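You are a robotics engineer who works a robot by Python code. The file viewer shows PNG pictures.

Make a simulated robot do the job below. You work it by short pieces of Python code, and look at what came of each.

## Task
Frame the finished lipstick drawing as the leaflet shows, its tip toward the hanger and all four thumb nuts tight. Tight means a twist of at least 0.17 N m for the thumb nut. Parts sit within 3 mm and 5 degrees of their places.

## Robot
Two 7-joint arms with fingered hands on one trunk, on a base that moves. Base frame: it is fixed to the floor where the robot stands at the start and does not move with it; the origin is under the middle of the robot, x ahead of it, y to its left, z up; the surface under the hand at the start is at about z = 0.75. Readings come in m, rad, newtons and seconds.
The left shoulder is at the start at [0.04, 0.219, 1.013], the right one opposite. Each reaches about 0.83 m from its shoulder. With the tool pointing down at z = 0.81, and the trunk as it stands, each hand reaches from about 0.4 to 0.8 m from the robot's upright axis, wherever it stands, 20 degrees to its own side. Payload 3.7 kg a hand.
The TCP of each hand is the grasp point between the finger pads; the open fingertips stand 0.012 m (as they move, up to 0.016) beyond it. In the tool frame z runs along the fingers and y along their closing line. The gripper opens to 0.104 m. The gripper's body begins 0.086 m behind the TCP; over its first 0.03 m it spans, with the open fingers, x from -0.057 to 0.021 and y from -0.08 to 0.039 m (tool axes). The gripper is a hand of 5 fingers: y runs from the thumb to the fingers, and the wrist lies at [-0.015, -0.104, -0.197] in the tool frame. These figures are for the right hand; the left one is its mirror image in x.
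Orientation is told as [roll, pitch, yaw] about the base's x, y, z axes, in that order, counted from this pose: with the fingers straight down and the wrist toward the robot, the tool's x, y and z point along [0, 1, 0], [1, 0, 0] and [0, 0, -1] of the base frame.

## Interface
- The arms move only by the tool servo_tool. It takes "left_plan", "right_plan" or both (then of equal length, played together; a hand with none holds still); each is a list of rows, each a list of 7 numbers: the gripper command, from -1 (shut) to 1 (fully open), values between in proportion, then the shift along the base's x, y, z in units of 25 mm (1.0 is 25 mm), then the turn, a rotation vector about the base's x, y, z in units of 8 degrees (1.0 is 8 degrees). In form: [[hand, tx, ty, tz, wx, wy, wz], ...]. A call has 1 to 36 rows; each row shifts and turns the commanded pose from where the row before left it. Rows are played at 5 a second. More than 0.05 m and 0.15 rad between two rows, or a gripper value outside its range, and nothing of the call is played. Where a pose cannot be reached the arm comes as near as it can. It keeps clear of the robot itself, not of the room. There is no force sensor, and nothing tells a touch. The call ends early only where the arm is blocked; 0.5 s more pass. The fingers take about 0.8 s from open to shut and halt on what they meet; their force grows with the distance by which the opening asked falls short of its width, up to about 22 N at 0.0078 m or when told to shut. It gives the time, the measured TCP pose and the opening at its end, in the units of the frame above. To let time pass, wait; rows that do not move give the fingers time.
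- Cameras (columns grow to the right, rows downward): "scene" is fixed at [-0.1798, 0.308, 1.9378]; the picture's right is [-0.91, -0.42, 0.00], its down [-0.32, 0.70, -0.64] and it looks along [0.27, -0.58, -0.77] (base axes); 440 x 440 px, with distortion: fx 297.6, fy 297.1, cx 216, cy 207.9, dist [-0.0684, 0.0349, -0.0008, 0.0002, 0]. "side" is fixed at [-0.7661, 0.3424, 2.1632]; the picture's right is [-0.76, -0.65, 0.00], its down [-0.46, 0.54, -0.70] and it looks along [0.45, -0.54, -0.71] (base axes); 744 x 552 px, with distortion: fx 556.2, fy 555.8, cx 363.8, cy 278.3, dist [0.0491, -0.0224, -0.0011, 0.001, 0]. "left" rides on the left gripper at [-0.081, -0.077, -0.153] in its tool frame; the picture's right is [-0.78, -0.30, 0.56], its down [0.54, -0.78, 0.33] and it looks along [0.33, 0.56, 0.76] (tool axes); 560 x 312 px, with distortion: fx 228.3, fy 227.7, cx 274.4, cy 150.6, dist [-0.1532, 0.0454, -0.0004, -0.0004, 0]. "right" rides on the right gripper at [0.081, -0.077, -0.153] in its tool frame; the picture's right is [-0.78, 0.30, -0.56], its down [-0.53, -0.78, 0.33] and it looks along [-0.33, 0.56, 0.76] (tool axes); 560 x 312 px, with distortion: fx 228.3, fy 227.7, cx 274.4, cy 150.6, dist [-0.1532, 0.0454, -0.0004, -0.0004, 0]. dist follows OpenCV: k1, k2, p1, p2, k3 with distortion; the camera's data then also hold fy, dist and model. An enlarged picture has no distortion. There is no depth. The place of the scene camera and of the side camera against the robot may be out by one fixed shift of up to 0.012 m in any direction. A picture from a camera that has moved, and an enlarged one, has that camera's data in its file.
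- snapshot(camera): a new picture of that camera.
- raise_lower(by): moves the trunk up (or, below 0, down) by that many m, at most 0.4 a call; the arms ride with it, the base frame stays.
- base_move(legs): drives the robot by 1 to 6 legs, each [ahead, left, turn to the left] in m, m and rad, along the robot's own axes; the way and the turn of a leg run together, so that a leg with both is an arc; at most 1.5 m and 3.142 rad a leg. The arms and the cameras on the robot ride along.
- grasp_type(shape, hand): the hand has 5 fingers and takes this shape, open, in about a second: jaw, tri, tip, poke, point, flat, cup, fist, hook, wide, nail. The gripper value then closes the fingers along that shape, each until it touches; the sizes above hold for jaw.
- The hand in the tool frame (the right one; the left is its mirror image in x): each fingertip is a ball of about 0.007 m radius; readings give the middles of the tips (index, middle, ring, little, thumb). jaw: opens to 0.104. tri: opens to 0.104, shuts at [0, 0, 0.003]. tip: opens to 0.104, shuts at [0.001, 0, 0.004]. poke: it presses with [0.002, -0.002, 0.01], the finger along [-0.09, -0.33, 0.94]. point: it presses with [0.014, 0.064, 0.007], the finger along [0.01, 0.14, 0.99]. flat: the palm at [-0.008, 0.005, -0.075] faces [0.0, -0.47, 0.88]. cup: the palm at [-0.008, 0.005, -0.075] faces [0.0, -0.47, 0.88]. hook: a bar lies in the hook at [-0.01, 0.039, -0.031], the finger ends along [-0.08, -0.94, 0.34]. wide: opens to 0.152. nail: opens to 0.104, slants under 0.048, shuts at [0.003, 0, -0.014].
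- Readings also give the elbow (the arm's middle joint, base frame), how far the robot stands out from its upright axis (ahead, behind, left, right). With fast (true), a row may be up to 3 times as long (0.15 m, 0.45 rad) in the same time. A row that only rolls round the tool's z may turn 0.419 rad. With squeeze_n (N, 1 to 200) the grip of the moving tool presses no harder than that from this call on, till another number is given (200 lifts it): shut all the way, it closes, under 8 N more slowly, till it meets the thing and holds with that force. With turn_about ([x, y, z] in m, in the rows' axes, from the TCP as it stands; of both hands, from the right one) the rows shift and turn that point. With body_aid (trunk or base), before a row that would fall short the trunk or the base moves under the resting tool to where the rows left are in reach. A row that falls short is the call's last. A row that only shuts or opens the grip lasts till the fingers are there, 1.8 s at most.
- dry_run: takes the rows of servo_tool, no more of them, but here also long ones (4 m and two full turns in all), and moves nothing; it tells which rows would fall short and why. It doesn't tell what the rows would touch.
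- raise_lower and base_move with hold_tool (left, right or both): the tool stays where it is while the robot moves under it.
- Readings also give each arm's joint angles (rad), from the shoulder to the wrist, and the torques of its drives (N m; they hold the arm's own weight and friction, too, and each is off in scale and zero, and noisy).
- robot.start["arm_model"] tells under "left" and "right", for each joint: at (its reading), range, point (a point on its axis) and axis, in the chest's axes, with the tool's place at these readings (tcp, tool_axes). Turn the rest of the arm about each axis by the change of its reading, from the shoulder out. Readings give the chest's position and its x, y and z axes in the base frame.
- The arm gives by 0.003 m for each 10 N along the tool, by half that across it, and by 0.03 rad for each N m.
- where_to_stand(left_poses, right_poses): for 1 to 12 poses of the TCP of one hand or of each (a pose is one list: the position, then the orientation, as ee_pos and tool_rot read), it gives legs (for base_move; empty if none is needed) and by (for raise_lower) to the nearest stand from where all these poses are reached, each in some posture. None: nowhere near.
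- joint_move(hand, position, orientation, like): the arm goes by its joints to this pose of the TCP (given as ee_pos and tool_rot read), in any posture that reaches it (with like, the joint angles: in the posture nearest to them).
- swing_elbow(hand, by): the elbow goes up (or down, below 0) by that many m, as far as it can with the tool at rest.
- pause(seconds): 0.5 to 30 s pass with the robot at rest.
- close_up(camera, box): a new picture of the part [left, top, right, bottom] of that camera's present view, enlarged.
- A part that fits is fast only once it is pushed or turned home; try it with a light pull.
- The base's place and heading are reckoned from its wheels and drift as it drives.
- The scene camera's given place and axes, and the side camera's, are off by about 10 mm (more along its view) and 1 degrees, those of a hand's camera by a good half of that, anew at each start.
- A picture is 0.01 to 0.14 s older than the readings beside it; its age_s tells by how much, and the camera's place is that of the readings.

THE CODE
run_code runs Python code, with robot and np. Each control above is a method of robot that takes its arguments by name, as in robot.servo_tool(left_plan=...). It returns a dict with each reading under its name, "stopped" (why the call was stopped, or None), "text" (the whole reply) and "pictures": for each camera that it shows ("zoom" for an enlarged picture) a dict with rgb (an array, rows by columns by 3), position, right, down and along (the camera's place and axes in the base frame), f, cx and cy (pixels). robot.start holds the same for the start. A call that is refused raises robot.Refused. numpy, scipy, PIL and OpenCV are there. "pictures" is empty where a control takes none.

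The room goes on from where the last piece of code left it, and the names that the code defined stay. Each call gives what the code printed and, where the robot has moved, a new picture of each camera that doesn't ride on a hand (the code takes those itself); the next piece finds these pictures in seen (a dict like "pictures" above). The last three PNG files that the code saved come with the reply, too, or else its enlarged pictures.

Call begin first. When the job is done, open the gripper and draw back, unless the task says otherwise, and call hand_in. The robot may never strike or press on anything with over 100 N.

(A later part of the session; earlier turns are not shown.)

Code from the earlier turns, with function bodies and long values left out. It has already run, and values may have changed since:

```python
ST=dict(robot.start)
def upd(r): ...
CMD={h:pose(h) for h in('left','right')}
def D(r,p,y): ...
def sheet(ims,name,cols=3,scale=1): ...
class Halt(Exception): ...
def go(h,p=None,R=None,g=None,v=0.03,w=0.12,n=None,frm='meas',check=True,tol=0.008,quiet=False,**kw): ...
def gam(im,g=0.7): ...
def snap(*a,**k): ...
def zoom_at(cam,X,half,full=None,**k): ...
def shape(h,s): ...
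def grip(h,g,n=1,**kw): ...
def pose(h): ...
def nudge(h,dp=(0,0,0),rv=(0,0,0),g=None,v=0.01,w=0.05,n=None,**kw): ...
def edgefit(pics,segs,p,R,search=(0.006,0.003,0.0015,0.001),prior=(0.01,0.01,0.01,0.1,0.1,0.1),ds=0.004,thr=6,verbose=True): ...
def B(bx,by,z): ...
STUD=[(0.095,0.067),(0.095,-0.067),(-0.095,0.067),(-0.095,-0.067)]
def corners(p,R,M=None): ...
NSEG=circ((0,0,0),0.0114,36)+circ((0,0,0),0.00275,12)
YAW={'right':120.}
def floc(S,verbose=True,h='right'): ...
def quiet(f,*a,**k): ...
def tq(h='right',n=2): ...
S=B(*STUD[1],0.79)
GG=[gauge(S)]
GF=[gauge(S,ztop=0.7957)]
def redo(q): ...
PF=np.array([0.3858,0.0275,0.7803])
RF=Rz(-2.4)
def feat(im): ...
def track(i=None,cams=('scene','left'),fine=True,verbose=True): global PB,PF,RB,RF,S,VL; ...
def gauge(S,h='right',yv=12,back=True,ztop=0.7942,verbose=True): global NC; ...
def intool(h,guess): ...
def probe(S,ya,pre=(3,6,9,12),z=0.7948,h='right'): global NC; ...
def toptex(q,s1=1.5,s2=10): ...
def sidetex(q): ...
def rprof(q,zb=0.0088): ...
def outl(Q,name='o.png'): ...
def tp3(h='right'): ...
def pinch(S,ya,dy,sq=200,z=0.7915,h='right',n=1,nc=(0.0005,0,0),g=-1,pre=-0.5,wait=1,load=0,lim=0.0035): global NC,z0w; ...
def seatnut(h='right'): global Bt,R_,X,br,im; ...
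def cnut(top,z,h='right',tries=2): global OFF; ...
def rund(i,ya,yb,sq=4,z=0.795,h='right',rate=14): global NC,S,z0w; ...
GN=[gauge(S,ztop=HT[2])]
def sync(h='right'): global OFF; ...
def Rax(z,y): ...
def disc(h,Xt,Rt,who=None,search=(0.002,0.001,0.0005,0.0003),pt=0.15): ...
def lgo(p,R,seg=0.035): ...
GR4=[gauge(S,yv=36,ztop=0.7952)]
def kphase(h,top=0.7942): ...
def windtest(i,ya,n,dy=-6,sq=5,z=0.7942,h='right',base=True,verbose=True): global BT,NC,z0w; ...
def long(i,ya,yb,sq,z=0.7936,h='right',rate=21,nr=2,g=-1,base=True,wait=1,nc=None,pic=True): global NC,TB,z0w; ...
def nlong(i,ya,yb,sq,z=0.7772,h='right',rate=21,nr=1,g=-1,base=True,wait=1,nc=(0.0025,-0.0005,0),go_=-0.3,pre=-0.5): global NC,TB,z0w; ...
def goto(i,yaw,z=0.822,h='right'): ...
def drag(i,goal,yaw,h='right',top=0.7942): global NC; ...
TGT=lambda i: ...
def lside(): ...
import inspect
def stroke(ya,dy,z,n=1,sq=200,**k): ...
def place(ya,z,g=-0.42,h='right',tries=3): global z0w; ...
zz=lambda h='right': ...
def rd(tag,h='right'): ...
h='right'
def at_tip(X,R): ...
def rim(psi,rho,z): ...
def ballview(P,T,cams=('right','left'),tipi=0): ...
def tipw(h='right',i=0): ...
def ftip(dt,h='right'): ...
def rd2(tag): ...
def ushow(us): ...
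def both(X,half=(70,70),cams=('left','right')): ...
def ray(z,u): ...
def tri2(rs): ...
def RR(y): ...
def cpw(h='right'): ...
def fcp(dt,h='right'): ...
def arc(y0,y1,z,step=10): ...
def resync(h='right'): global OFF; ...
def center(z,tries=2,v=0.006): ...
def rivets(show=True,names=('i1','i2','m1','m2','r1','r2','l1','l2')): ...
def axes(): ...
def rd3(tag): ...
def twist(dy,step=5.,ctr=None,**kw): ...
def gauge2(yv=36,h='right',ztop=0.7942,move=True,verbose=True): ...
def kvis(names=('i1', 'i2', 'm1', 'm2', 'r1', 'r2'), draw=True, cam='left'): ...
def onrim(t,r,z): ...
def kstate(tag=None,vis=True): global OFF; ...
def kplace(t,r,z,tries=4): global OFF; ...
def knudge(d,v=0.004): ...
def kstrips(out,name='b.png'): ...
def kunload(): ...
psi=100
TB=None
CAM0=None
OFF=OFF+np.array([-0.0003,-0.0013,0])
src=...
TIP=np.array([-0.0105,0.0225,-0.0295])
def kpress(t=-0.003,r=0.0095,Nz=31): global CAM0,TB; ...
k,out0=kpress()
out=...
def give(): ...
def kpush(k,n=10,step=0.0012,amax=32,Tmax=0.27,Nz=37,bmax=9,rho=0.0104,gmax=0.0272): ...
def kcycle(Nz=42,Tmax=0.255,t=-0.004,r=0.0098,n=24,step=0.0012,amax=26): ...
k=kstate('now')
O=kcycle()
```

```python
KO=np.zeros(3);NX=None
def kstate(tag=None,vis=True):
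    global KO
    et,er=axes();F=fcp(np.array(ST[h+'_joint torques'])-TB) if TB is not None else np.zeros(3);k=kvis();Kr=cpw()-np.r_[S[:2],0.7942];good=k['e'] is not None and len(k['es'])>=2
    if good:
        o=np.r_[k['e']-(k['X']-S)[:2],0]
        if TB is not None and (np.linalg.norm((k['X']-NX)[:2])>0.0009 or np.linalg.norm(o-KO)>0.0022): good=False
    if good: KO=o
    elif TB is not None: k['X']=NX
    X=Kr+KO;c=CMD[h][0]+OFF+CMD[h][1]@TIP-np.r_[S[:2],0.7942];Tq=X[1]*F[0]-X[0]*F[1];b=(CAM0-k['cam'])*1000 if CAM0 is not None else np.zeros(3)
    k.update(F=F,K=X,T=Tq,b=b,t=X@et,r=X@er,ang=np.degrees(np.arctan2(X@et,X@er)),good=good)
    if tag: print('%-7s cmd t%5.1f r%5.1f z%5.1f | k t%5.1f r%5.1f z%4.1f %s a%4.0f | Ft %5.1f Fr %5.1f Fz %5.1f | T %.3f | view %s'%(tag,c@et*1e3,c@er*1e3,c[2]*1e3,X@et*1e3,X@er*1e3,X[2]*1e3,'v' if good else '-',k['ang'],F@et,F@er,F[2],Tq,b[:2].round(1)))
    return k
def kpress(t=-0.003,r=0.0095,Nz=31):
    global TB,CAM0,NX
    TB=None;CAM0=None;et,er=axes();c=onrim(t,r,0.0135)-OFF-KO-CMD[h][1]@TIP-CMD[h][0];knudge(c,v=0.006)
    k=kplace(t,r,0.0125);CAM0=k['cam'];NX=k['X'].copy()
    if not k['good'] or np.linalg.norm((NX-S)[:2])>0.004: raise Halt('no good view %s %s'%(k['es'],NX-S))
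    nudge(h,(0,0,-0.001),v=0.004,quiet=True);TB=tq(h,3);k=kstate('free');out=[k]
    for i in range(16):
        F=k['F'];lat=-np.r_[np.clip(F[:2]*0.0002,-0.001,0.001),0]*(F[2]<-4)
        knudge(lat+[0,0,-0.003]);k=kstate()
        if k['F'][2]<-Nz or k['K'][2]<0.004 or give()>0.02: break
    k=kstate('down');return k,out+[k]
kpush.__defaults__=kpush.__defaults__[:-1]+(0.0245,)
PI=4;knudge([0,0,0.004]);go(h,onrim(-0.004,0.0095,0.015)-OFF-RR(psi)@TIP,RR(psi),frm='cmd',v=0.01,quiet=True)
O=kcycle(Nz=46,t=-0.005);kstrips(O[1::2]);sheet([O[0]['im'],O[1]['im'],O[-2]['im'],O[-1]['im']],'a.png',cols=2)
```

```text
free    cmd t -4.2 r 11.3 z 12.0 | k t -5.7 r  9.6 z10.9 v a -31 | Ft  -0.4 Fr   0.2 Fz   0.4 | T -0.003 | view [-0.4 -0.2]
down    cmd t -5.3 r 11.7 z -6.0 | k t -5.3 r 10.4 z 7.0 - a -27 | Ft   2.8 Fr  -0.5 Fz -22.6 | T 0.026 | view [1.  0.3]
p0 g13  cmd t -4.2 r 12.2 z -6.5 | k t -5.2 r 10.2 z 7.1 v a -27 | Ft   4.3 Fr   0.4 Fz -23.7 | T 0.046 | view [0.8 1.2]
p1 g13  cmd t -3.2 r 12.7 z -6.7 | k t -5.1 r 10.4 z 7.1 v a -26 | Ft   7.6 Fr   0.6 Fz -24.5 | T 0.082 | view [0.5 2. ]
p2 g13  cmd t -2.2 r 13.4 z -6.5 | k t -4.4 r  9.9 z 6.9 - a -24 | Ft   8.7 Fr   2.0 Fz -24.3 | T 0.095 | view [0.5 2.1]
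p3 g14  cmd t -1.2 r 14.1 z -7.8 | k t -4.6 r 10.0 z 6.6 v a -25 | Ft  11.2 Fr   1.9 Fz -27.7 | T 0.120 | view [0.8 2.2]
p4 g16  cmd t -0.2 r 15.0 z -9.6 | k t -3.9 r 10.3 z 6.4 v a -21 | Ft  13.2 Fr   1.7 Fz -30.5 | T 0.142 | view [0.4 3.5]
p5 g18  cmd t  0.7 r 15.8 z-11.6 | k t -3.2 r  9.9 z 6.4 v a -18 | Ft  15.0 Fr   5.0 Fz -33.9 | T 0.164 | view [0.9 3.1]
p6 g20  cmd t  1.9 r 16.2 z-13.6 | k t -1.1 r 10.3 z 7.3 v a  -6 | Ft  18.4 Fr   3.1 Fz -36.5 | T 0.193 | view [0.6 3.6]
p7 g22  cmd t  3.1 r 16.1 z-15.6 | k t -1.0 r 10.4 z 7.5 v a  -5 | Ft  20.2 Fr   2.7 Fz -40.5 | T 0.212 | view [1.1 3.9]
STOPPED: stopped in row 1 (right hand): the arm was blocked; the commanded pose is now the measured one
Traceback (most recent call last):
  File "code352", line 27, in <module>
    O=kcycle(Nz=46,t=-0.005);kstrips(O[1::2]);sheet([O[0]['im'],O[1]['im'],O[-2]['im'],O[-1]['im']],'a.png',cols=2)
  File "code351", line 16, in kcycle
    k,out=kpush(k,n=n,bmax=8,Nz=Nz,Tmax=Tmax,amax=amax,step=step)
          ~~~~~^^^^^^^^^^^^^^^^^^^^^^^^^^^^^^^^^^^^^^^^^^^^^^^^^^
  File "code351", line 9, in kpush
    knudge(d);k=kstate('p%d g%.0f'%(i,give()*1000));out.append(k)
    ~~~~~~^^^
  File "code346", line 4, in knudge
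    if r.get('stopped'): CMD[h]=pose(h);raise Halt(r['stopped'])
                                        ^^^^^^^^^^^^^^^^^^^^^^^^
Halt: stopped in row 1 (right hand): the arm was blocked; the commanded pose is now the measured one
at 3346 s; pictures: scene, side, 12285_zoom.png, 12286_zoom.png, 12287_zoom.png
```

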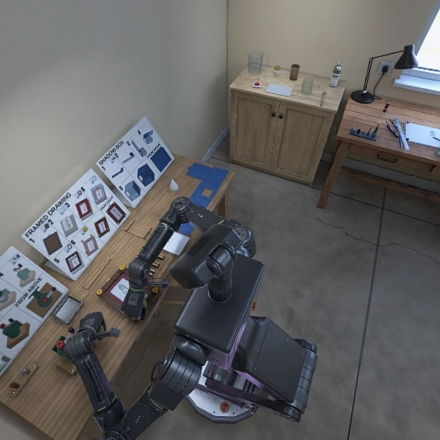

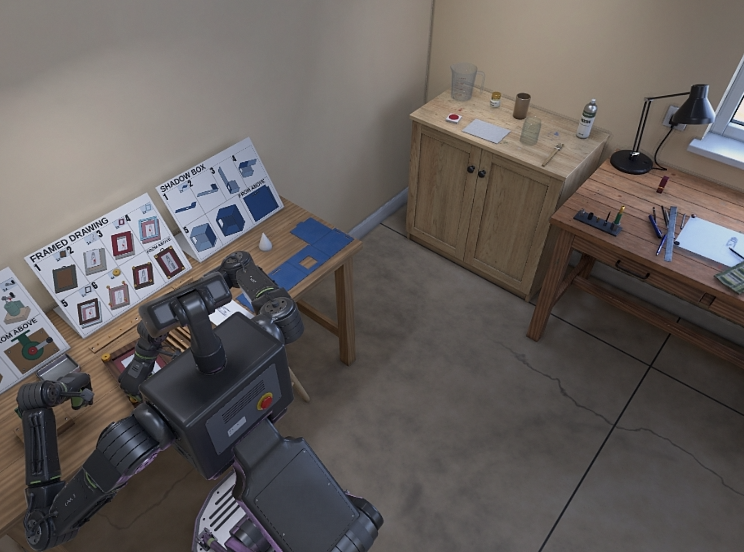

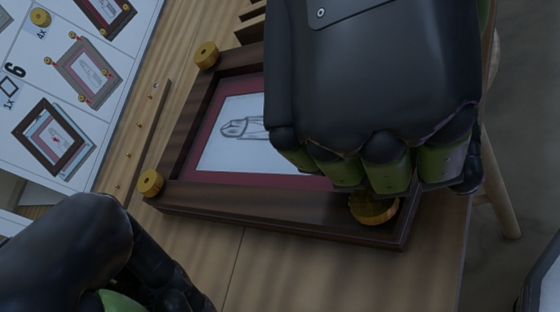

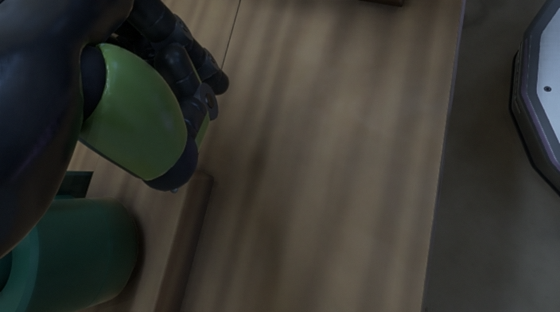

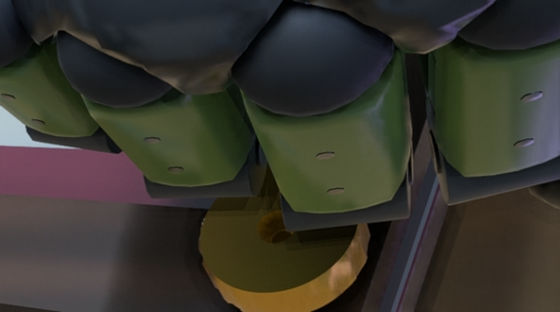

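```python
def kpush(k,n=10,step=0.0012,amax=32,Tmax=0.27,Nz=37,bmax=9,rho=0.0108,gmax=0.0222,Fmax=44):
    out=[];b0=k['b'].copy()
    for i in range(n):
        K=k['K'];rad=np.r_[K[:2],0]/np.linalg.norm(K[:2]);tan=np.array([rad[1],-rad[0],0]);F=k['F'];Nt=np.clip((F@tan)/0.42+10,24,min(Nz,np.sqrt(max(Fmax**2-F[:2]@F[:2],1))))
        d=tan*step-rad*np.clip((F@rad)*0.00025+0.3*(np.linalg.norm(K[:2])-rho),-0.001,0.001)+[0,0,np.clip((-F[2]-Nt)*0.0004,-0.002,0.0015)]
        e=CMD[h][0]+d-pose(h)[0]
        if np.linalg.norm(e)>gmax: d[2]+=-np.sqrt(max(gmax**2-e[:2]@e[:2],0))-e[2]
        knudge(d);k=kstate('p%d g%.0f'%(i,give()*1000));out.append(k)
        if k['ang']>amax or k['T']>Tmax or np.linalg.norm(k['K'][:2])>0.0128 or k['K'][2]<0.004 or np.linalg.norm((k['b']-b0)[:2])>bmax: break
    return k,out
def kaway(dz=0.04,dy=-0.06):
    CMD[h]=(CMD[h][0],RR(YAW[h]));knudge([0,0,dz],v=0.015);knudge([0,dy,0],v=0.03)
def kgoto(i,ps,t=-0.005,r=0.0105):
    global KO,TB,CAM0
    track(i);YAW[h]=ps;go(h,onrim(t,r,0.045)-OFF-RR(ps)@TIP,RR(ps),frm='cmd',v=0.03,w=0.12,quiet=True);go(h,onrim(t,r,0.015)-OFF-RR(ps)@TIP,RR(ps),frm='cmd',v=0.01,quiet=True)
    TB=None;CAM0=None;k=kstate('hover');print((k['es']*1000).round(1).tolist(),((k['X']-S)[:2]*1000).round(1));return k
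CMD[h]=pose(h);R_=CMD[h][1];knudge([0,0,0.03],v=0.01);knudge([0.01,-0.07,0.02],v=0.03)
PI=2;k=kgoto(2,100);S[:2]=k['X'][:2]
O=kcycle(Nz=40,t=-0.005,r=0.0106,n=18,amax=24);kstrips(O[1:]);sheet([O[0]['im'],O[1]['im'],O[-2]['im'],O[-1]['im']],'a.png',cols=2)
```

```text
track left 0.87 frame [0.3759 0.0205] -8.35 moved [-5.1 -3.2] fine-coarse [ 2.  -1.5]
hover   cmd t -5.0 r 10.5 z 15.0 | k t -4.9 r 11.0 z14.7 v a -24 | Ft   0.0 Fr   0.0 Fz   0.0 | T 0.000 | view [0. 0.]
[[0.4, 0.6], [0.4, 0.5], [0.2, 0.6], [0.2, 0.9]] [-0.1  0.8]
free    cmd t -7.0 r 10.4 z 10.3 | k t -5.1 r 10.2 z10.9 v a -27 | Ft   0.1 Fr   0.1 Fz   0.0 | T 0.001 | view [0.1 0. ]
down    cmd t -7.0 r 10.5 z -4.7 | k t -3.3 r  9.9 z 7.2 v a -19 | Ft   1.3 Fr  -0.2 Fz -19.7 | T 0.013 | view [0.1 1. ]
p0 g13  cmd t -6.0 r 11.1 z -6.4 | k t -3.5 r 10.2 z 7.2 v a -19 | Ft   4.3 Fr   0.9 Fz -21.7 | T 0.047 | view [0.7 1.2]
p1 g14  cmd t -4.9 r 11.6 z -7.3 | k t -3.7 r 10.4 z 7.2 v a -19 | Ft   7.1 Fr   0.2 Fz -24.0 | T 0.074 | view [1.6 1.8]
p2 g15  cmd t -3.9 r 12.5 z -8.1 | k t -3.7 r 10.2 z 7.3 v a -20 | Ft   9.5 Fr   1.1 Fz -25.1 | T 0.100 | view [1.3 1.9]
p3 g17  cmd t -3.0 r 13.4 z-10.1 | k t -3.5 r 10.3 z 7.3 v a -19 | Ft  11.0 Fr   1.9 Fz -27.9 | T 0.120 | view [1.5 2.6]
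p4 g19  cmd t -2.0 r 14.2 z-12.1 | k t -3.0 r 10.3 z 7.5 v a -16 | Ft  13.2 Fr   4.1 Fz -33.2 | T 0.148 | view [1.5 2.9]
p5 g21  cmd t -0.8 r 14.5 z-14.1 | k t -2.8 r 10.3 z 7.5 v a -15 | Ft  16.4 Fr   3.8 Fz -36.6 | T 0.180 | view [1.5 3. ]
p6 g22  cmd t  0.3 r 15.0 z-15.3 | k t -3.0 r 10.4 z 7.4 v a -16 | Ft  18.4 Fr   1.7 Fz -38.6 | T 0.197 | view [1.7 3.8]
p7 g22  cmd t  1.2 r 16.2 z-15.1 | k t -2.0 r 10.9 z 7.5 v a -10 | Ft  18.5 Fr   4.2 Fz -38.2 | T 0.209 | view [1.3 4. ]
p8 g21  cmd t  2.5 r 16.1 z-15.0 | k t  0.0 r 11.5 z 7.2 - a   0 | Ft  19.6 Fr   4.0 Fz -38.8 | T 0.225 | view [0.8 2. ]
p9 g21  cmd t  3.6 r 15.1 z-15.2 | k t  1.8 r 11.3 z 6.4 - a   9 | Ft  20.0 Fr   2.9 Fz -40.5 | T 0.221 | view [1.6 3.6]
p10 g22 cmd t  4.7 r 13.9 z-14.7 | k t  2.8 r 10.7 z 8.8 - a  15 | Ft  19.2 Fr  -1.3 Fz -38.9 | T 0.209 | view [2.4 1.5]
p11 g21 cmd t  5.6 r 12.7 z-14.6 | k t  2.8 r 10.4 z 7.9 - a  15 | Ft  19.9 Fr  -2.8 Fz -38.8 | T 0.215 | view [2.9 3.8]
p12 g21 cmd t  6.6 r 11.7 z-14.8 | k t  3.5 r 10.1 z 7.3 - a  19 | Ft  19.3 Fr  -3.3 Fz -38.9 | T 0.207 | view [2.9 4. ]
p13 g20 cmd t  7.4 r 10.6 z-15.0 | k t  4.5 r  9.1 z 6.3 - a  26 | Ft  20.6 Fr  -5.1 Fz -39.4 | T 0.210 | view [3.4 4.3]
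off     cmd t  4.0 r 10.0 z 12.3 | k t  4.4 r 10.0 z12.8 v a  24 | Ft  -1.1 Fr   0.6 Fz   1.0 | T -0.014 | view [0.9 0.6]
at 3367 s; pictures: scene, side, b.png, a.png
```

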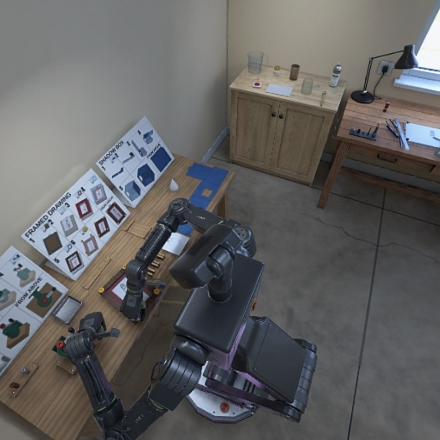

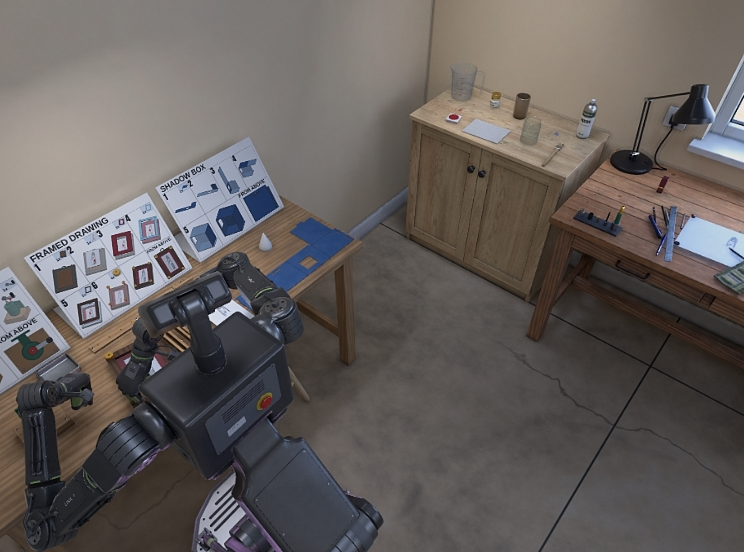

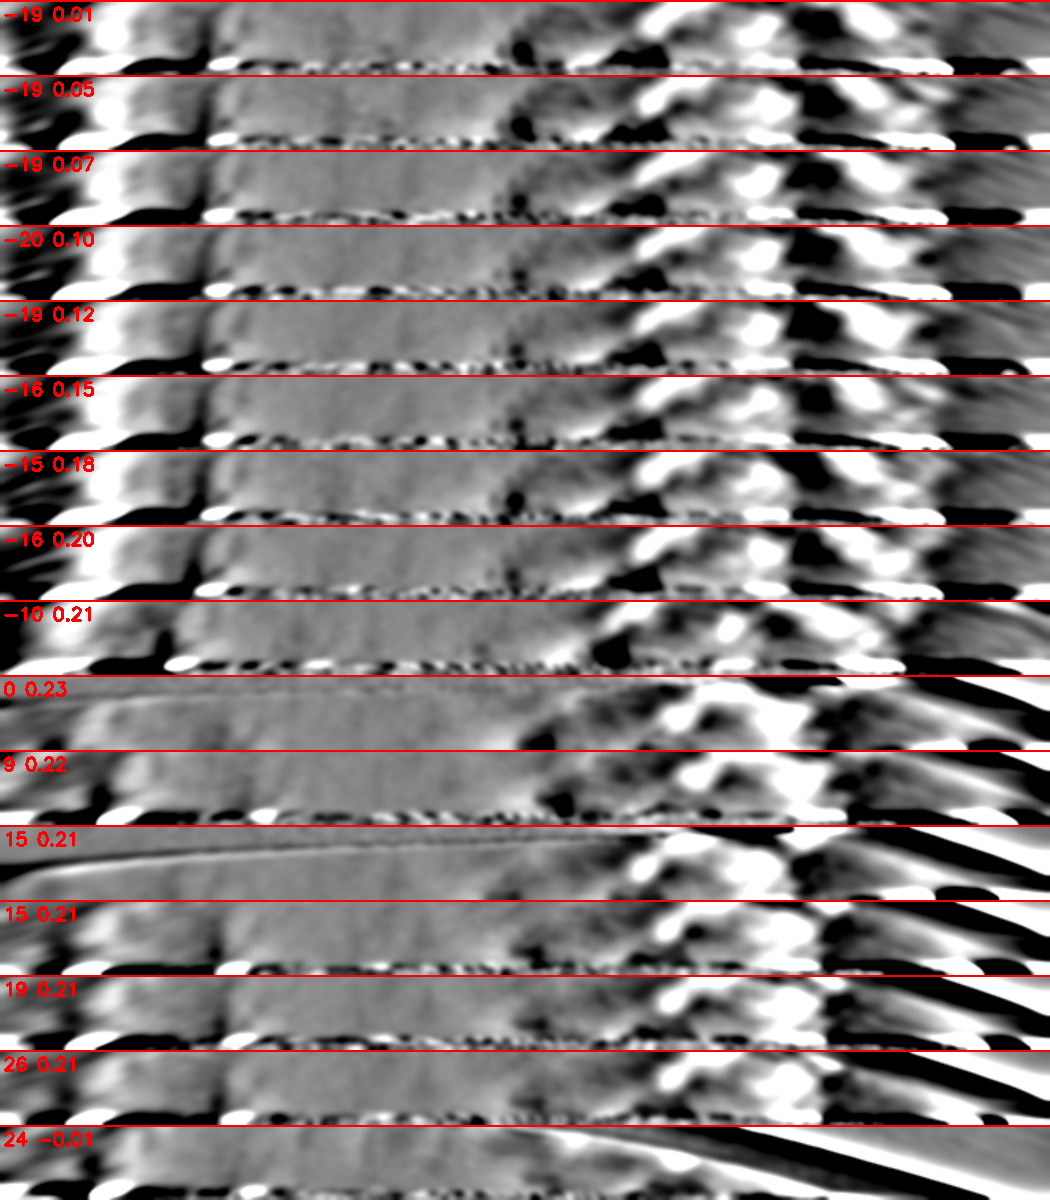

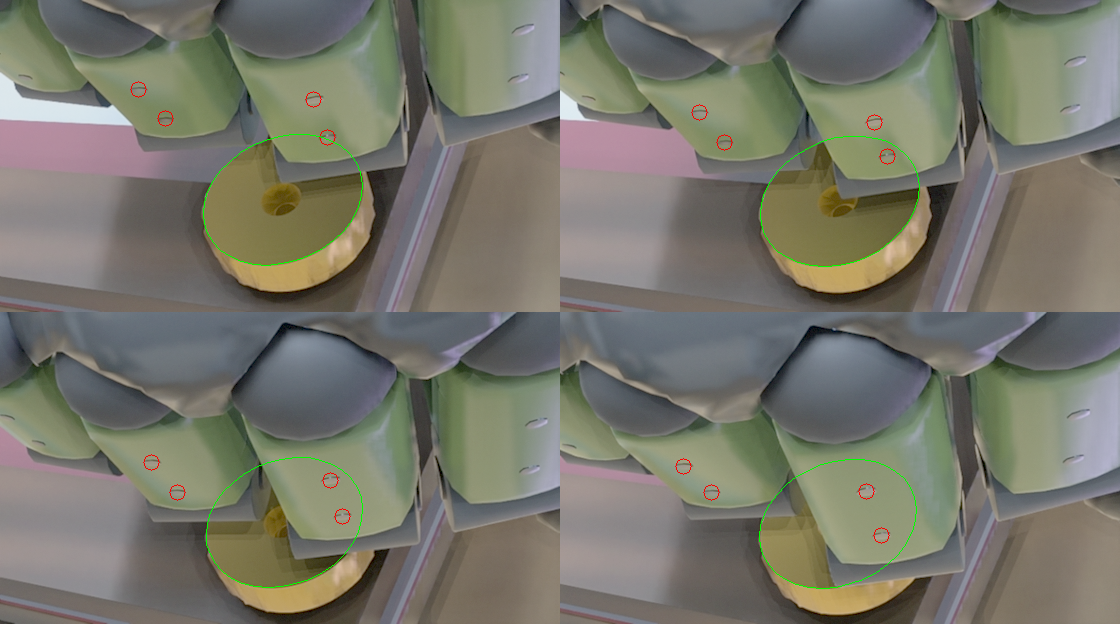

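```python
O_NL=O
knudge([0,0,0.035],v=0.015);knudge([0.04,-0.07,0.0],v=0.03)
PI=8;KN=('i1','i2','m1','m2')
k=kgoto(0,105);sheet([k['im'],gam(snap('left')['rgb'],0.6)],'a.png',cols=2);print(ST['right_elbow'],ST['stands out'])
```

```text
track left 0.86 frame [0.3709 0.0174] -11.68 moved [-5.1 -3.1] fine-coarse [ 2.2 -1.8]
hover   cmd t -5.0 r 10.5 z 15.0 | k t -6.8 r 10.6 z13.8 v a -32 | Ft   0.0 Fr   0.0 Fz   0.0 | T 0.000 | view [0. 0.]
[[-2.8, -0.6], [-2.2, 0.4]] [-0.5  2. ]
[0.2896, -0.2557, 1.0097] [0.612, 0.392, 0.494, 0.324]
at 3372 s; pictures: scene, side, a.png
```

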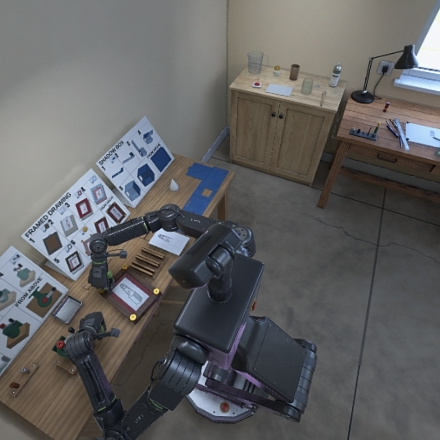

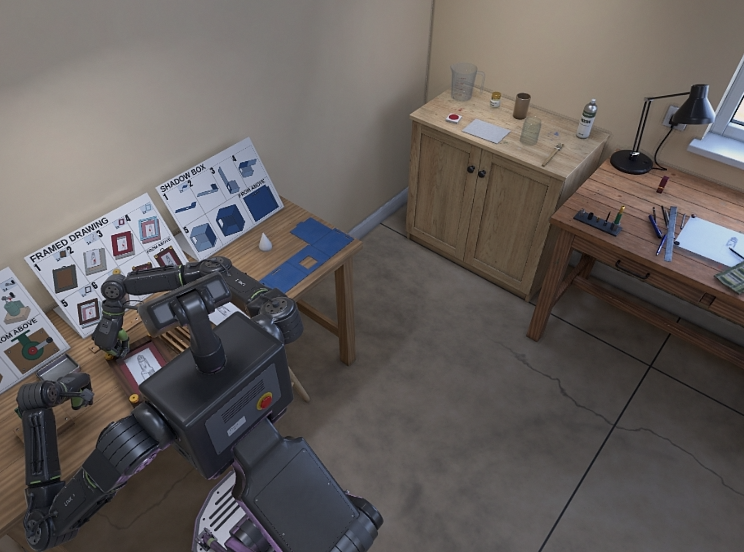

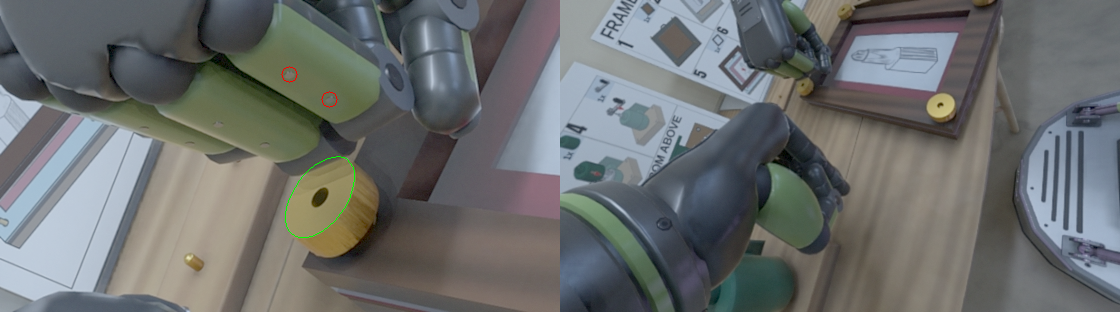

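```python
knudge([0,0,0.05],v=0.015);lgo([0.35,0.185,0.885],D(0,0,-50))
go(h,[0.44,0.03,0.86],D(0,0,60),frm='cmd',v=0.03,quiet=True);YAW[h]=60
shape(h,'tri');quiet(grip,h,-0.4);OFF=np.array([-0.0005,0.001,0.001])
track(0);print((TGT(0)-S[:2])*1000,(TGT(3)-B(*STUD[3],0.79)[:2])*1000)
drag(0,TGT(0),45)
print((TGT(0)-S[:2])*1000,(TGT(3)-B(*STUD[3],0.79)[:2])*1000)
sheet([zoom_at('scene',corners(PF,RF),60)['rgb'],gam(snap('left')['rgb'],0.6)],'a.png',cols=2)
```

```text
left at [0.3502 0.1856 0.8832] elbow [0.1348, 0.4168, 0.8823] [0.61, 0.39, 0.495, 0.332]
  track scene 0.88 frame [0.3708 0.0173] -11.60 moved [-0.  -0.1] fine-coarse [ 1.5 -0.4]
[ 5.7803 20.7246] [21.3875 -9.2188]
sep 32.0 33.0
  track scene 0.87 frame [0.3776 0.0271] -7.19 moved [6.9 9.7] fine-coarse [1.1 0. ]
[2.7627 2.9565] [ 10.6427 -10.8385]
at 3389 s; pictures: scene, side, a.png
```

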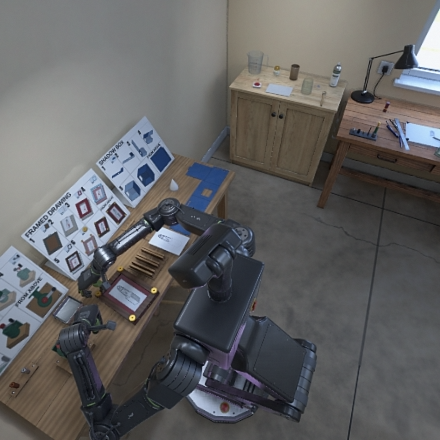

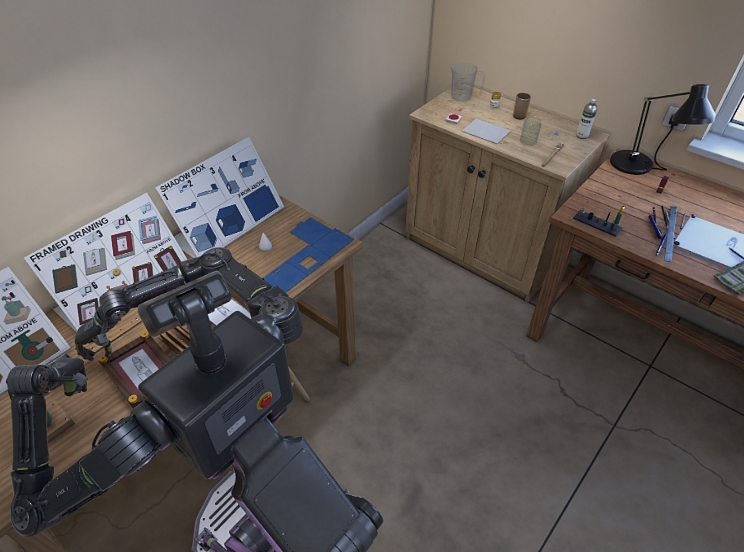

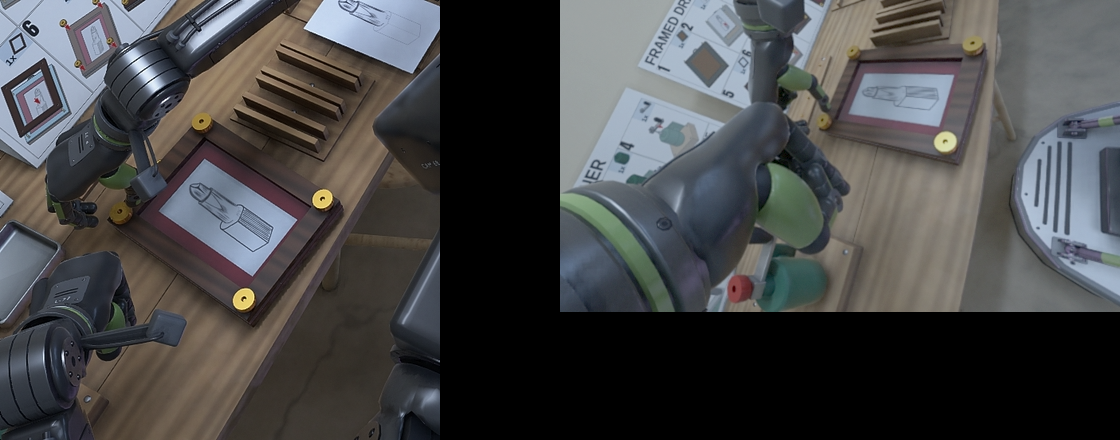

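```python
sync(h);q=gauge(S);GF.append(q)
drag(3,TGT(3),40)
sync(h);q=gauge(S,yv=36);GR4.append(q)
goto(2,20);q=gauge(S);GN.append(q)
goto(1,12);q=gauge(S);GG.append(q)
for n,L in(('FL',GF),('NR',GR4),('NL',GN),('FR',GG)): print(n,[round(float(x['d']),2) for x in L[-6:]])
sheet([L[-1]['im'] for L in(GF,GR4,GN,GG)],'a.png',cols=4)
```

```text
depth 4.091 (floc 4.091) phase 8.2 (amp 0.045) nut-S [0.1 1.3]
sep 32.2 28.0
  track scene 0.87 frame [0.3778 0.0268] -7.08 moved [ 0.1 -0.3] fine-coarse [ 1.3 -0.4]
  depth 3.849 (floc 3.864) phase 14.0 (amp 0.107) nut-S [0.6 0.3]
  depth 4.057 (floc 4.046) phase 0.1 (amp 0.121) nut-S [-0.   0.1]
Traceback (most recent call last):
  File "code356", line 5, in <module>
    goto(1,12);q=gauge(S);GG.append(q)
    ~~~~^^^^^^
  File "code318", line 4, in goto
    track(i,verbose=False);sync(h)
    ~~~~~^^^^^^^^^^^^^^^^^
  File "code272", line 14, in track
    if best[0]<0.4: raise Halt('board lost %s'%(best,))
                    ^^^^^^^^^^^^^^^^^^^^^^^^^^^^^^^^^^^
Halt: board lost (0.3885595500469208, 'left', np.float64(-7.114444463583393), array([0.3762, 0.0274, 0.7805]))
at 3412 s; pictures: scene, side, 12716_zoom.png, 12717_zoom.png, 12718_zoom.png
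```

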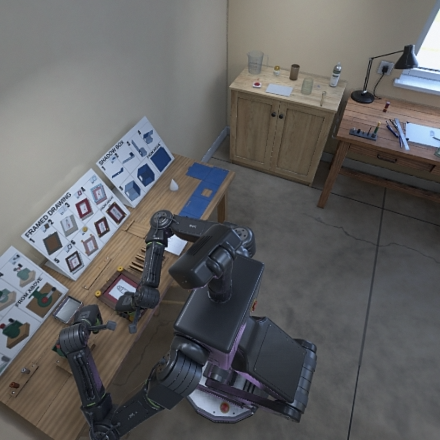

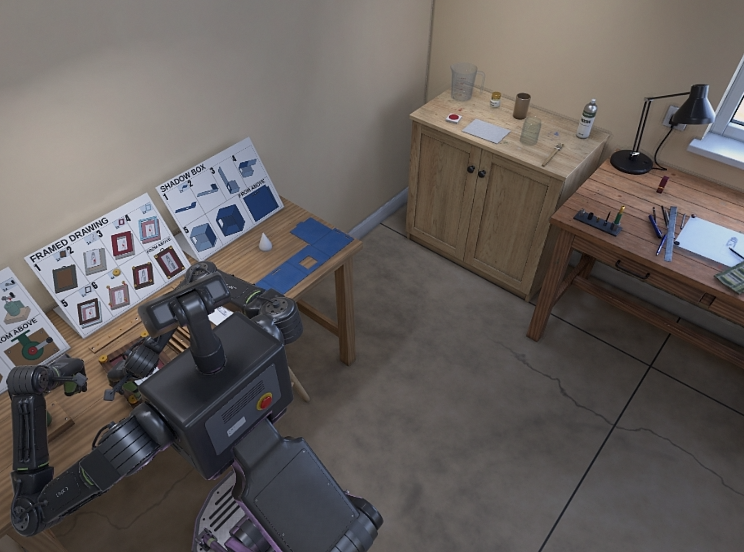

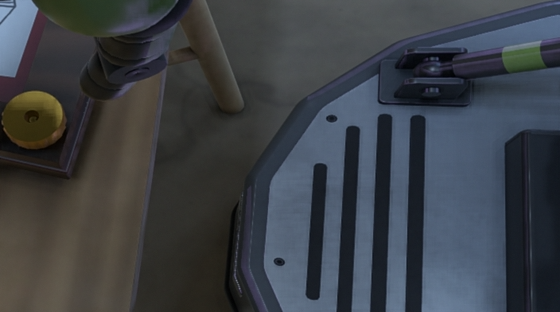

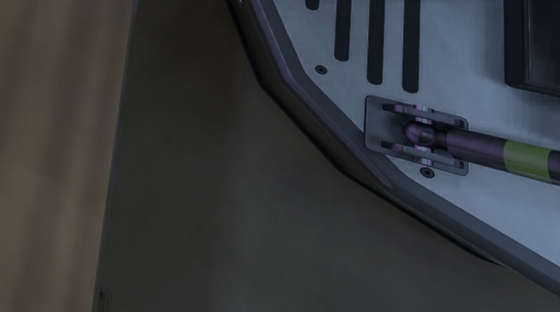

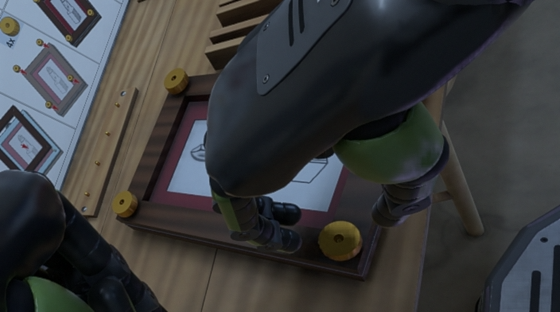

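```python
S=B(*STUD[1],0.79);nudge(h,(0,0,0.012),v=0.02,quiet=True);go(h,np.r_[S[:2],0.825]-OFF,D(0,0,12),frm='cmd',v=0.04,quiet=True);YAW[h]=12
track(1);sync(h);q=gauge(S);GG.append(q)
for n,L in(('FL',GF),('NR',GR4),('NL',GN),('FR',GG)): print(n,[round(float(x['d']),2) for x in L[-6:]])
go(h,[0.45,-0.03,0.86],D(0,0,60),frm='cmd',v=0.03,quiet=True);shape(h,'fist');upd(robot.pause(seconds=1.5))
lgo([0.355,0.19,0.84],D(0,0,-50))
PI=8;KN=('i1','i2','m1','m2');OFF=np.array([-0.001,0.0,0.001]);KO=np.zeros(3);KW=16
k=kgoto(0,108);sheet([k['im'],gam(snap('left')['rgb'],0.6)],'a.png',cols=2);print(ST['right_elbow'],ST['stands out'],(np.array(ST['right_fingertips'])*1000).round(1).tolist())
```

```text
track scene 0.87 frame [0.3777 0.027 ] -7.21 moved [-0.   0.1] fine-coarse [ 1.1 -0.4]
  depth 3.968 (floc 3.977) phase 3.0 (amp 0.040) nut-S [0.7 1.2]
FL [4.18, 4.13, 4.09, 4.05, 4.12, 4.09]
NR [4.13, 4.08, 4.06, 4.17, 3.85, 3.85]
NL [4.75, 4.4, 4.25, 4.23, 4.06]
FR [4.12, 4.1, 3.87, 3.93, 3.84, 3.97]
left at [0.355  0.1917 0.8406] elbow [0.1073, 0.4234, 0.8669] [0.577, 0.392, 0.499, 0.443]
  track scene 0.87 frame [0.378  0.0269] -7.19 moved [ 0.2 -0.1] fine-coarse [ 1.4 -0.3]
hover   cmd t -5.0 r 10.5 z 15.0 | k t -6.5 r 15.0 z15.2 v a -23 | Ft   0.0 Fr   0.0 Fz   0.0 | T 0.000 | view [0. 0.]
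[[-1.8, -0.9], [-1.5, 0.0]] [-0.3  1.7]
[0.2915, -0.2374, 1.0179] [0.618, 0.391, 0.5, 0.303] [[4.7, -5.7, -58.4], [-10.0, -6.6, -58.0], [-24.5, -10.3, -62.7], [-36.8, -10.1, -66.8], [20.0, 18.0, -19.0]]
at 3428 s; pictures: scene, side, a.png
```

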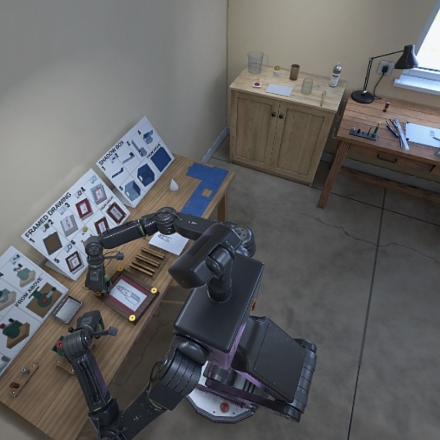

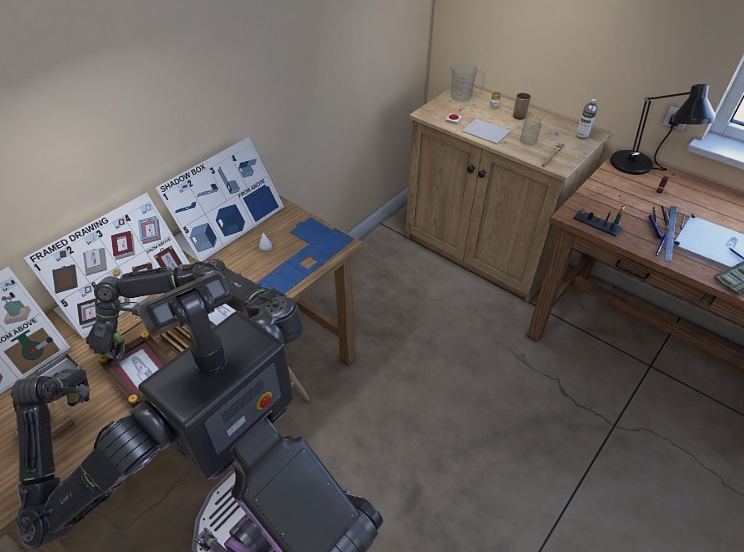

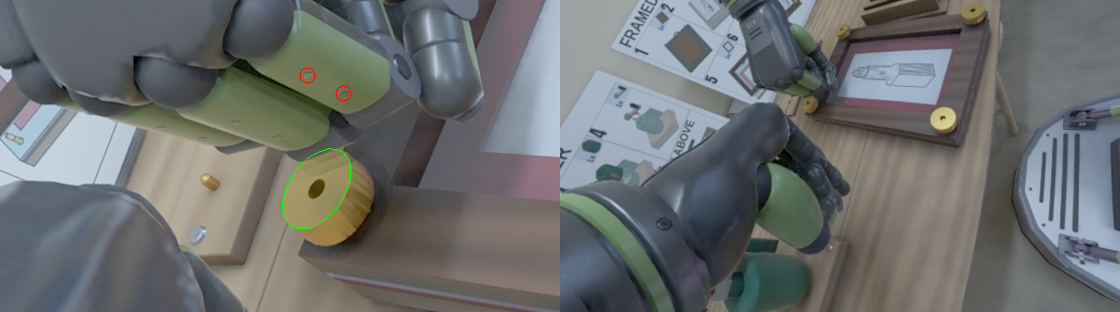

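```python
exec(src.replace("sub.max()<0.025","sub.max()<0.016"));KW=12
S[:2]=k['X'][:2];OFF=OFF+np.r_[k['e'],0];KO=np.zeros(3)
def ktouch(t=-0.002,r=0.007):
    global OFF,KO,TB
    k,o=kpress(t=t,r=r,Nz=6);zs=[k['K'][2]]
    for i in range(2): knudge([0,0,-0.002]);k=kstate('touch');zs.append(k['K'][2])
    dz=0.0073-np.mean(zs);print('z fix %.1f'%(dz*1000),np.round(np.array(zs)*1000,1));kunload();OFF=OFF+[0,0,dz];TB=None;k=kstate('off');print((k['es']*1000).round(1).tolist())
ktouch()
O=kcycle(Nz=40,t=-0.005,r=0.0104,n=22,amax=24);kstrips(O[1::2]);sheet([O[0]['im'],O[1]['im'],O[-2]['im'],O[-1]['im']],'a.png',cols=2)
```

```text
free    cmd t -1.2 r  5.3 z 11.9 | k t -2.6 r  6.6 z11.1 v a -22 | Ft  -0.4 Fr   0.1 Fz   0.7 | T -0.002 | view [-0.  -0.1]
down    cmd t -1.2 r  5.3 z  2.9 | k t -2.4 r  5.2 z 6.1 v a -25 | Ft   1.0 Fr  -1.1 Fz  -6.8 | T 0.003 | view [ 0.3 -0.1]
touch   cmd t -1.2 r  5.3 z  0.9 | k t -2.2 r  5.5 z 6.1 v a -22 | Ft   1.0 Fr  -0.4 Fz -10.1 | T 0.005 | view [0.4 0. ]
touch   cmd t -1.2 r  5.3 z -1.1 | k t -2.4 r  5.4 z 6.1 v a -24 | Ft   1.9 Fr  -1.6 Fz -13.1 | T 0.007 | view [0.4 0.1]
z fix 1.2 [6.1 6.1 6.1]
off     cmd t -1.6 r  5.4 z 13.3 | k t -0.3 r  8.8 z13.8 v a  -2 | Ft   0.0 Fr   0.0 Fz   0.0 | T 0.000 | view [ 0.1 -0.2]
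[[-3.4, 0.6], [-3.2, 1.6]]
free    cmd t -4.5 r  7.4 z 11.2 | k t -4.1 r 10.9 z11.4 v a -20 | Ft  -0.2 Fr   0.1 Fz   0.2 | T -0.001 | view [ 0.  -0.2]
down    cmd t -5.1 r  7.8 z -3.8 | k t -4.0 r  9.9 z 7.4 v a -22 | Ft   2.2 Fr  -2.1 Fz -22.7 | T 0.013 | view [1.2 0.3]
p0 g11  cmd t -4.2 r  8.9 z -4.3 | k t -4.0 r  9.7 z 7.3 v a -22 | Ft   2.5 Fr   0.3 Fz -22.3 | T 0.026 | view [1.4 0.6]
p1 g12  cmd t -3.2 r  9.6 z -5.0 | k t -4.4 r 10.0 z 7.2 v a -24 | Ft   4.8 Fr  -1.1 Fz -25.5 | T 0.043 | view [1.2 0.4]
p2 g11  cmd t -2.4 r 10.8 z -4.4 | k t -4.3 r 10.0 z 7.3 v a -23 | Ft   6.5 Fr  -0.4 Fz -24.7 | T 0.063 | view [1.4 0.7]
p3 g11  cmd t -1.6 r 11.9 z -4.1 | k t -4.0 r  9.9 z 7.3 v a -22 | Ft   6.4 Fr   4.6 Fz -22.7 | T 0.082 | view [0.3 0.9]
p4 g13  cmd t -0.3 r 11.9 z -6.1 | k t -3.6 r  9.8 z 7.3 v a -20 | Ft   8.7 Fr   4.6 Fz -25.8 | T 0.102 | view [0.5 1. ]
p5 g14  cmd t  0.9 r 12.1 z -8.1 | k t -2.9 r 11.2 z 6.5 - a -15 | Ft  11.0 Fr   3.2 Fz -29.2 | T 0.132 | view [1.1 1.6]
p6 g17  cmd t  2.1 r 12.2 z-10.1 | k t -3.4 r 10.0 z 7.2 v a -19 | Ft  12.9 Fr   3.6 Fz -32.5 | T 0.142 | view [1.4 2. ]
p7 g20  cmd t  3.2 r 12.8 z-12.1 | k t -3.3 r 10.4 z 7.2 v a -18 | Ft  14.0 Fr   6.5 Fz -33.8 | T 0.166 | view [1.5 2.2]
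p8 g22  cmd t  4.5 r 12.6 z-14.1 | k t -2.9 r 10.4 z 7.3 v a -16 | Ft  17.5 Fr   1.9 Fz -37.6 | T 0.188 | view [1.9 2.9]
p9 g21  cmd t  5.5 r 13.6 z-14.2 | k t -1.1 r 12.6 z 6.8 - a  -5 | Ft  18.0 Fr   2.3 Fz -38.6 | T 0.228 | view [1.9 2.9]
p10 g22 cmd t  6.7 r 13.0 z-14.7 | k t -1.1 r 12.3 z 6.9 - a  -5 | Ft  17.7 Fr   3.2 Fz -37.6 | T 0.220 | view [1.7 2.6]
p11 g22 cmd t  8.0 r 12.3 z-14.7 | k t -2.2 r 10.1 z 6.9 v a -12 | Ft  19.7 Fr   1.8 Fz -40.1 | T 0.202 | view [1.8 3. ]
p12 g22 cmd t  9.0 r 13.2 z-14.4 | k t -0.1 r 12.3 z 7.5 v a  -0 | Ft  19.6 Fr   0.7 Fz -38.9 | T 0.242 | view [1.9 3. ]
p13 g22 cmd t 10.2 r 12.7 z-13.8 | k t  1.2 r 12.5 z 8.3 v a   6 | Ft  19.4 Fr   1.1 Fz -38.2 | T 0.242 | view [1.9 3.1]
p14 g21 cmd t 11.3 r 11.6 z-13.1 | k t  1.8 r 11.3 z 7.7 v a   9 | Ft  19.1 Fr  -1.7 Fz -37.6 | T 0.218 | view [2.3 3.5]
p15 g21 cmd t 12.4 r 10.9 z-13.9 | k t  2.0 r 10.8 z 7.3 v a  11 | Ft  20.2 Fr  -2.2 Fz -38.7 | T 0.222 | view [2.3 4.2]
p16 g23 cmd t 13.5 r 10.2 z-14.0 | k t  2.4 r 10.2 z 8.8 - a  13 | Ft  19.7 Fr  -3.1 Fz -38.7 | T 0.209 | view [2.7 5.5]
p17 g21 cmd t 14.6 r  9.7 z-12.7 | k t  3.2 r  8.2 z 8.1 - a  21 | Ft  18.7 Fr  -3.4 Fz -37.2 | T 0.165 | view [2.9 6.3]
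STOPPED: stopped in row 1 (right hand): the arm was blocked; the commanded pose is now the measured one
Traceback (most recent call last):
  File "code358", line 9, in <module>
    O=kcycle(Nz=40,t=-0.005,r=0.0104,n=22,amax=24);kstrips(O[1::2]);sheet([O[0]['im'],O[1]['im'],O[-2]['im'],O[-1]['im']],'a.png',cols=2)
  File "code351", line 16, in kcycle
    k,out=kpush(k,n=n,bmax=8,Nz=Nz,Tmax=Tmax,amax=amax,step=step)
          ~~~~~^^^^^^^^^^^^^^^^^^^^^^^^^^^^^^^^^^^^^^^^^^^^^^^^^^
  File "code353", line 8, in kpush
    knudge(d);k=kstate('p%d g%.0f'%(i,give()*1000));out.append(k)
    ~~~~~~^^^
  File "code346", line 4, in knudge
    if r.get('stopped'): CMD[h]=pose(h);raise Halt(r['stopped'])
                                        ^^^^^^^^^^^^^^^^^^^^^^^^
Halt: stopped in row 1 (right hand): the arm was blocked; the commanded pose is now the measured one
at 3458 s; pictures: scene, side, 12995_zoom.png, 12996_zoom.png, 12997_zoom.png
```

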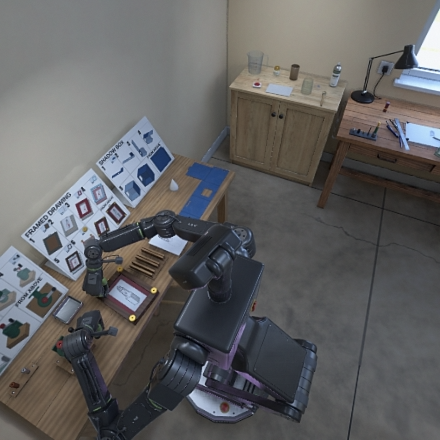

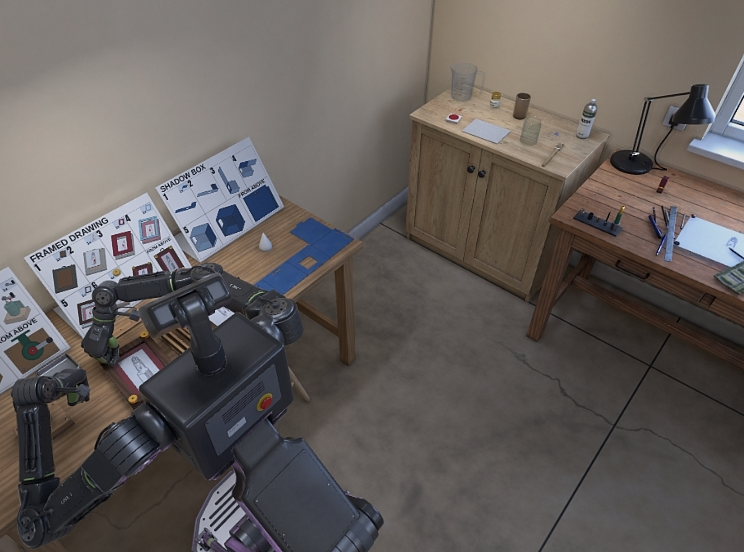

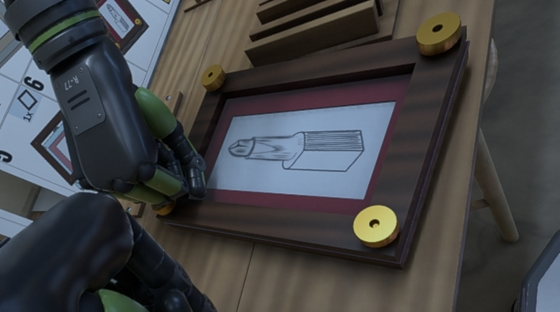

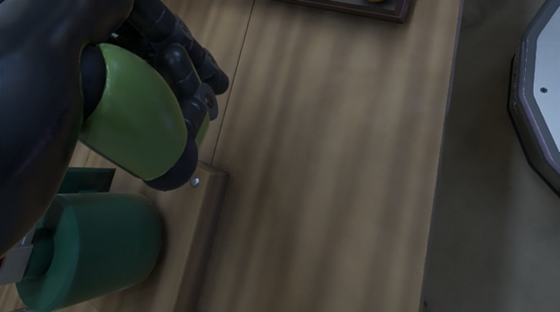

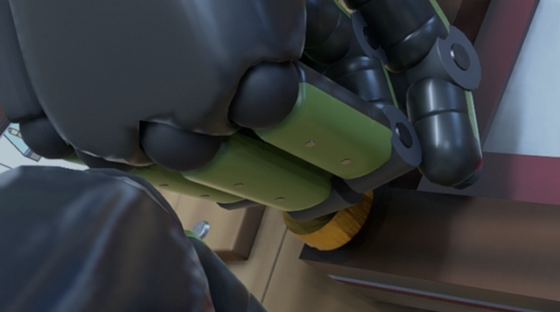

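```python
CMD[h]=pose(h);knudge([0,0,0.035],v=0.01);track(0)
def knurl(cam='left'):
    w=floc(np.r_[S[:2],0.79],False,cam);z=w['zz'][3]
    Xq,_=edgefit([z],NSEG,np.r_[S[:2],0.7942],np.eye(3),search=(0.003,0.002,0.001,0.0005),prior=(0.003,0.003,0.00001,0.0001,0.0001,0.0001),ds=0.001,thr=3,verbose=False)
    return dict(z=z,X=Xq,ang=0,T=0,im=gam(z['rgb'],0.55))
n0=knurl();print((n0['X']-S)[:2]*1000);sheet([n0['im'],zoom_at('scene',corners(PF,RF),60)['rgb']],'a.png',cols=2)
```

```text
track scene 0.87 frame [0.3784 0.0277] -6.76 moved [0.4 0.8] fine-coarse [ 1.5 -0.5]
[-0.5681  1.7543]
at 3459 s; pictures: scene, side, a.png
```

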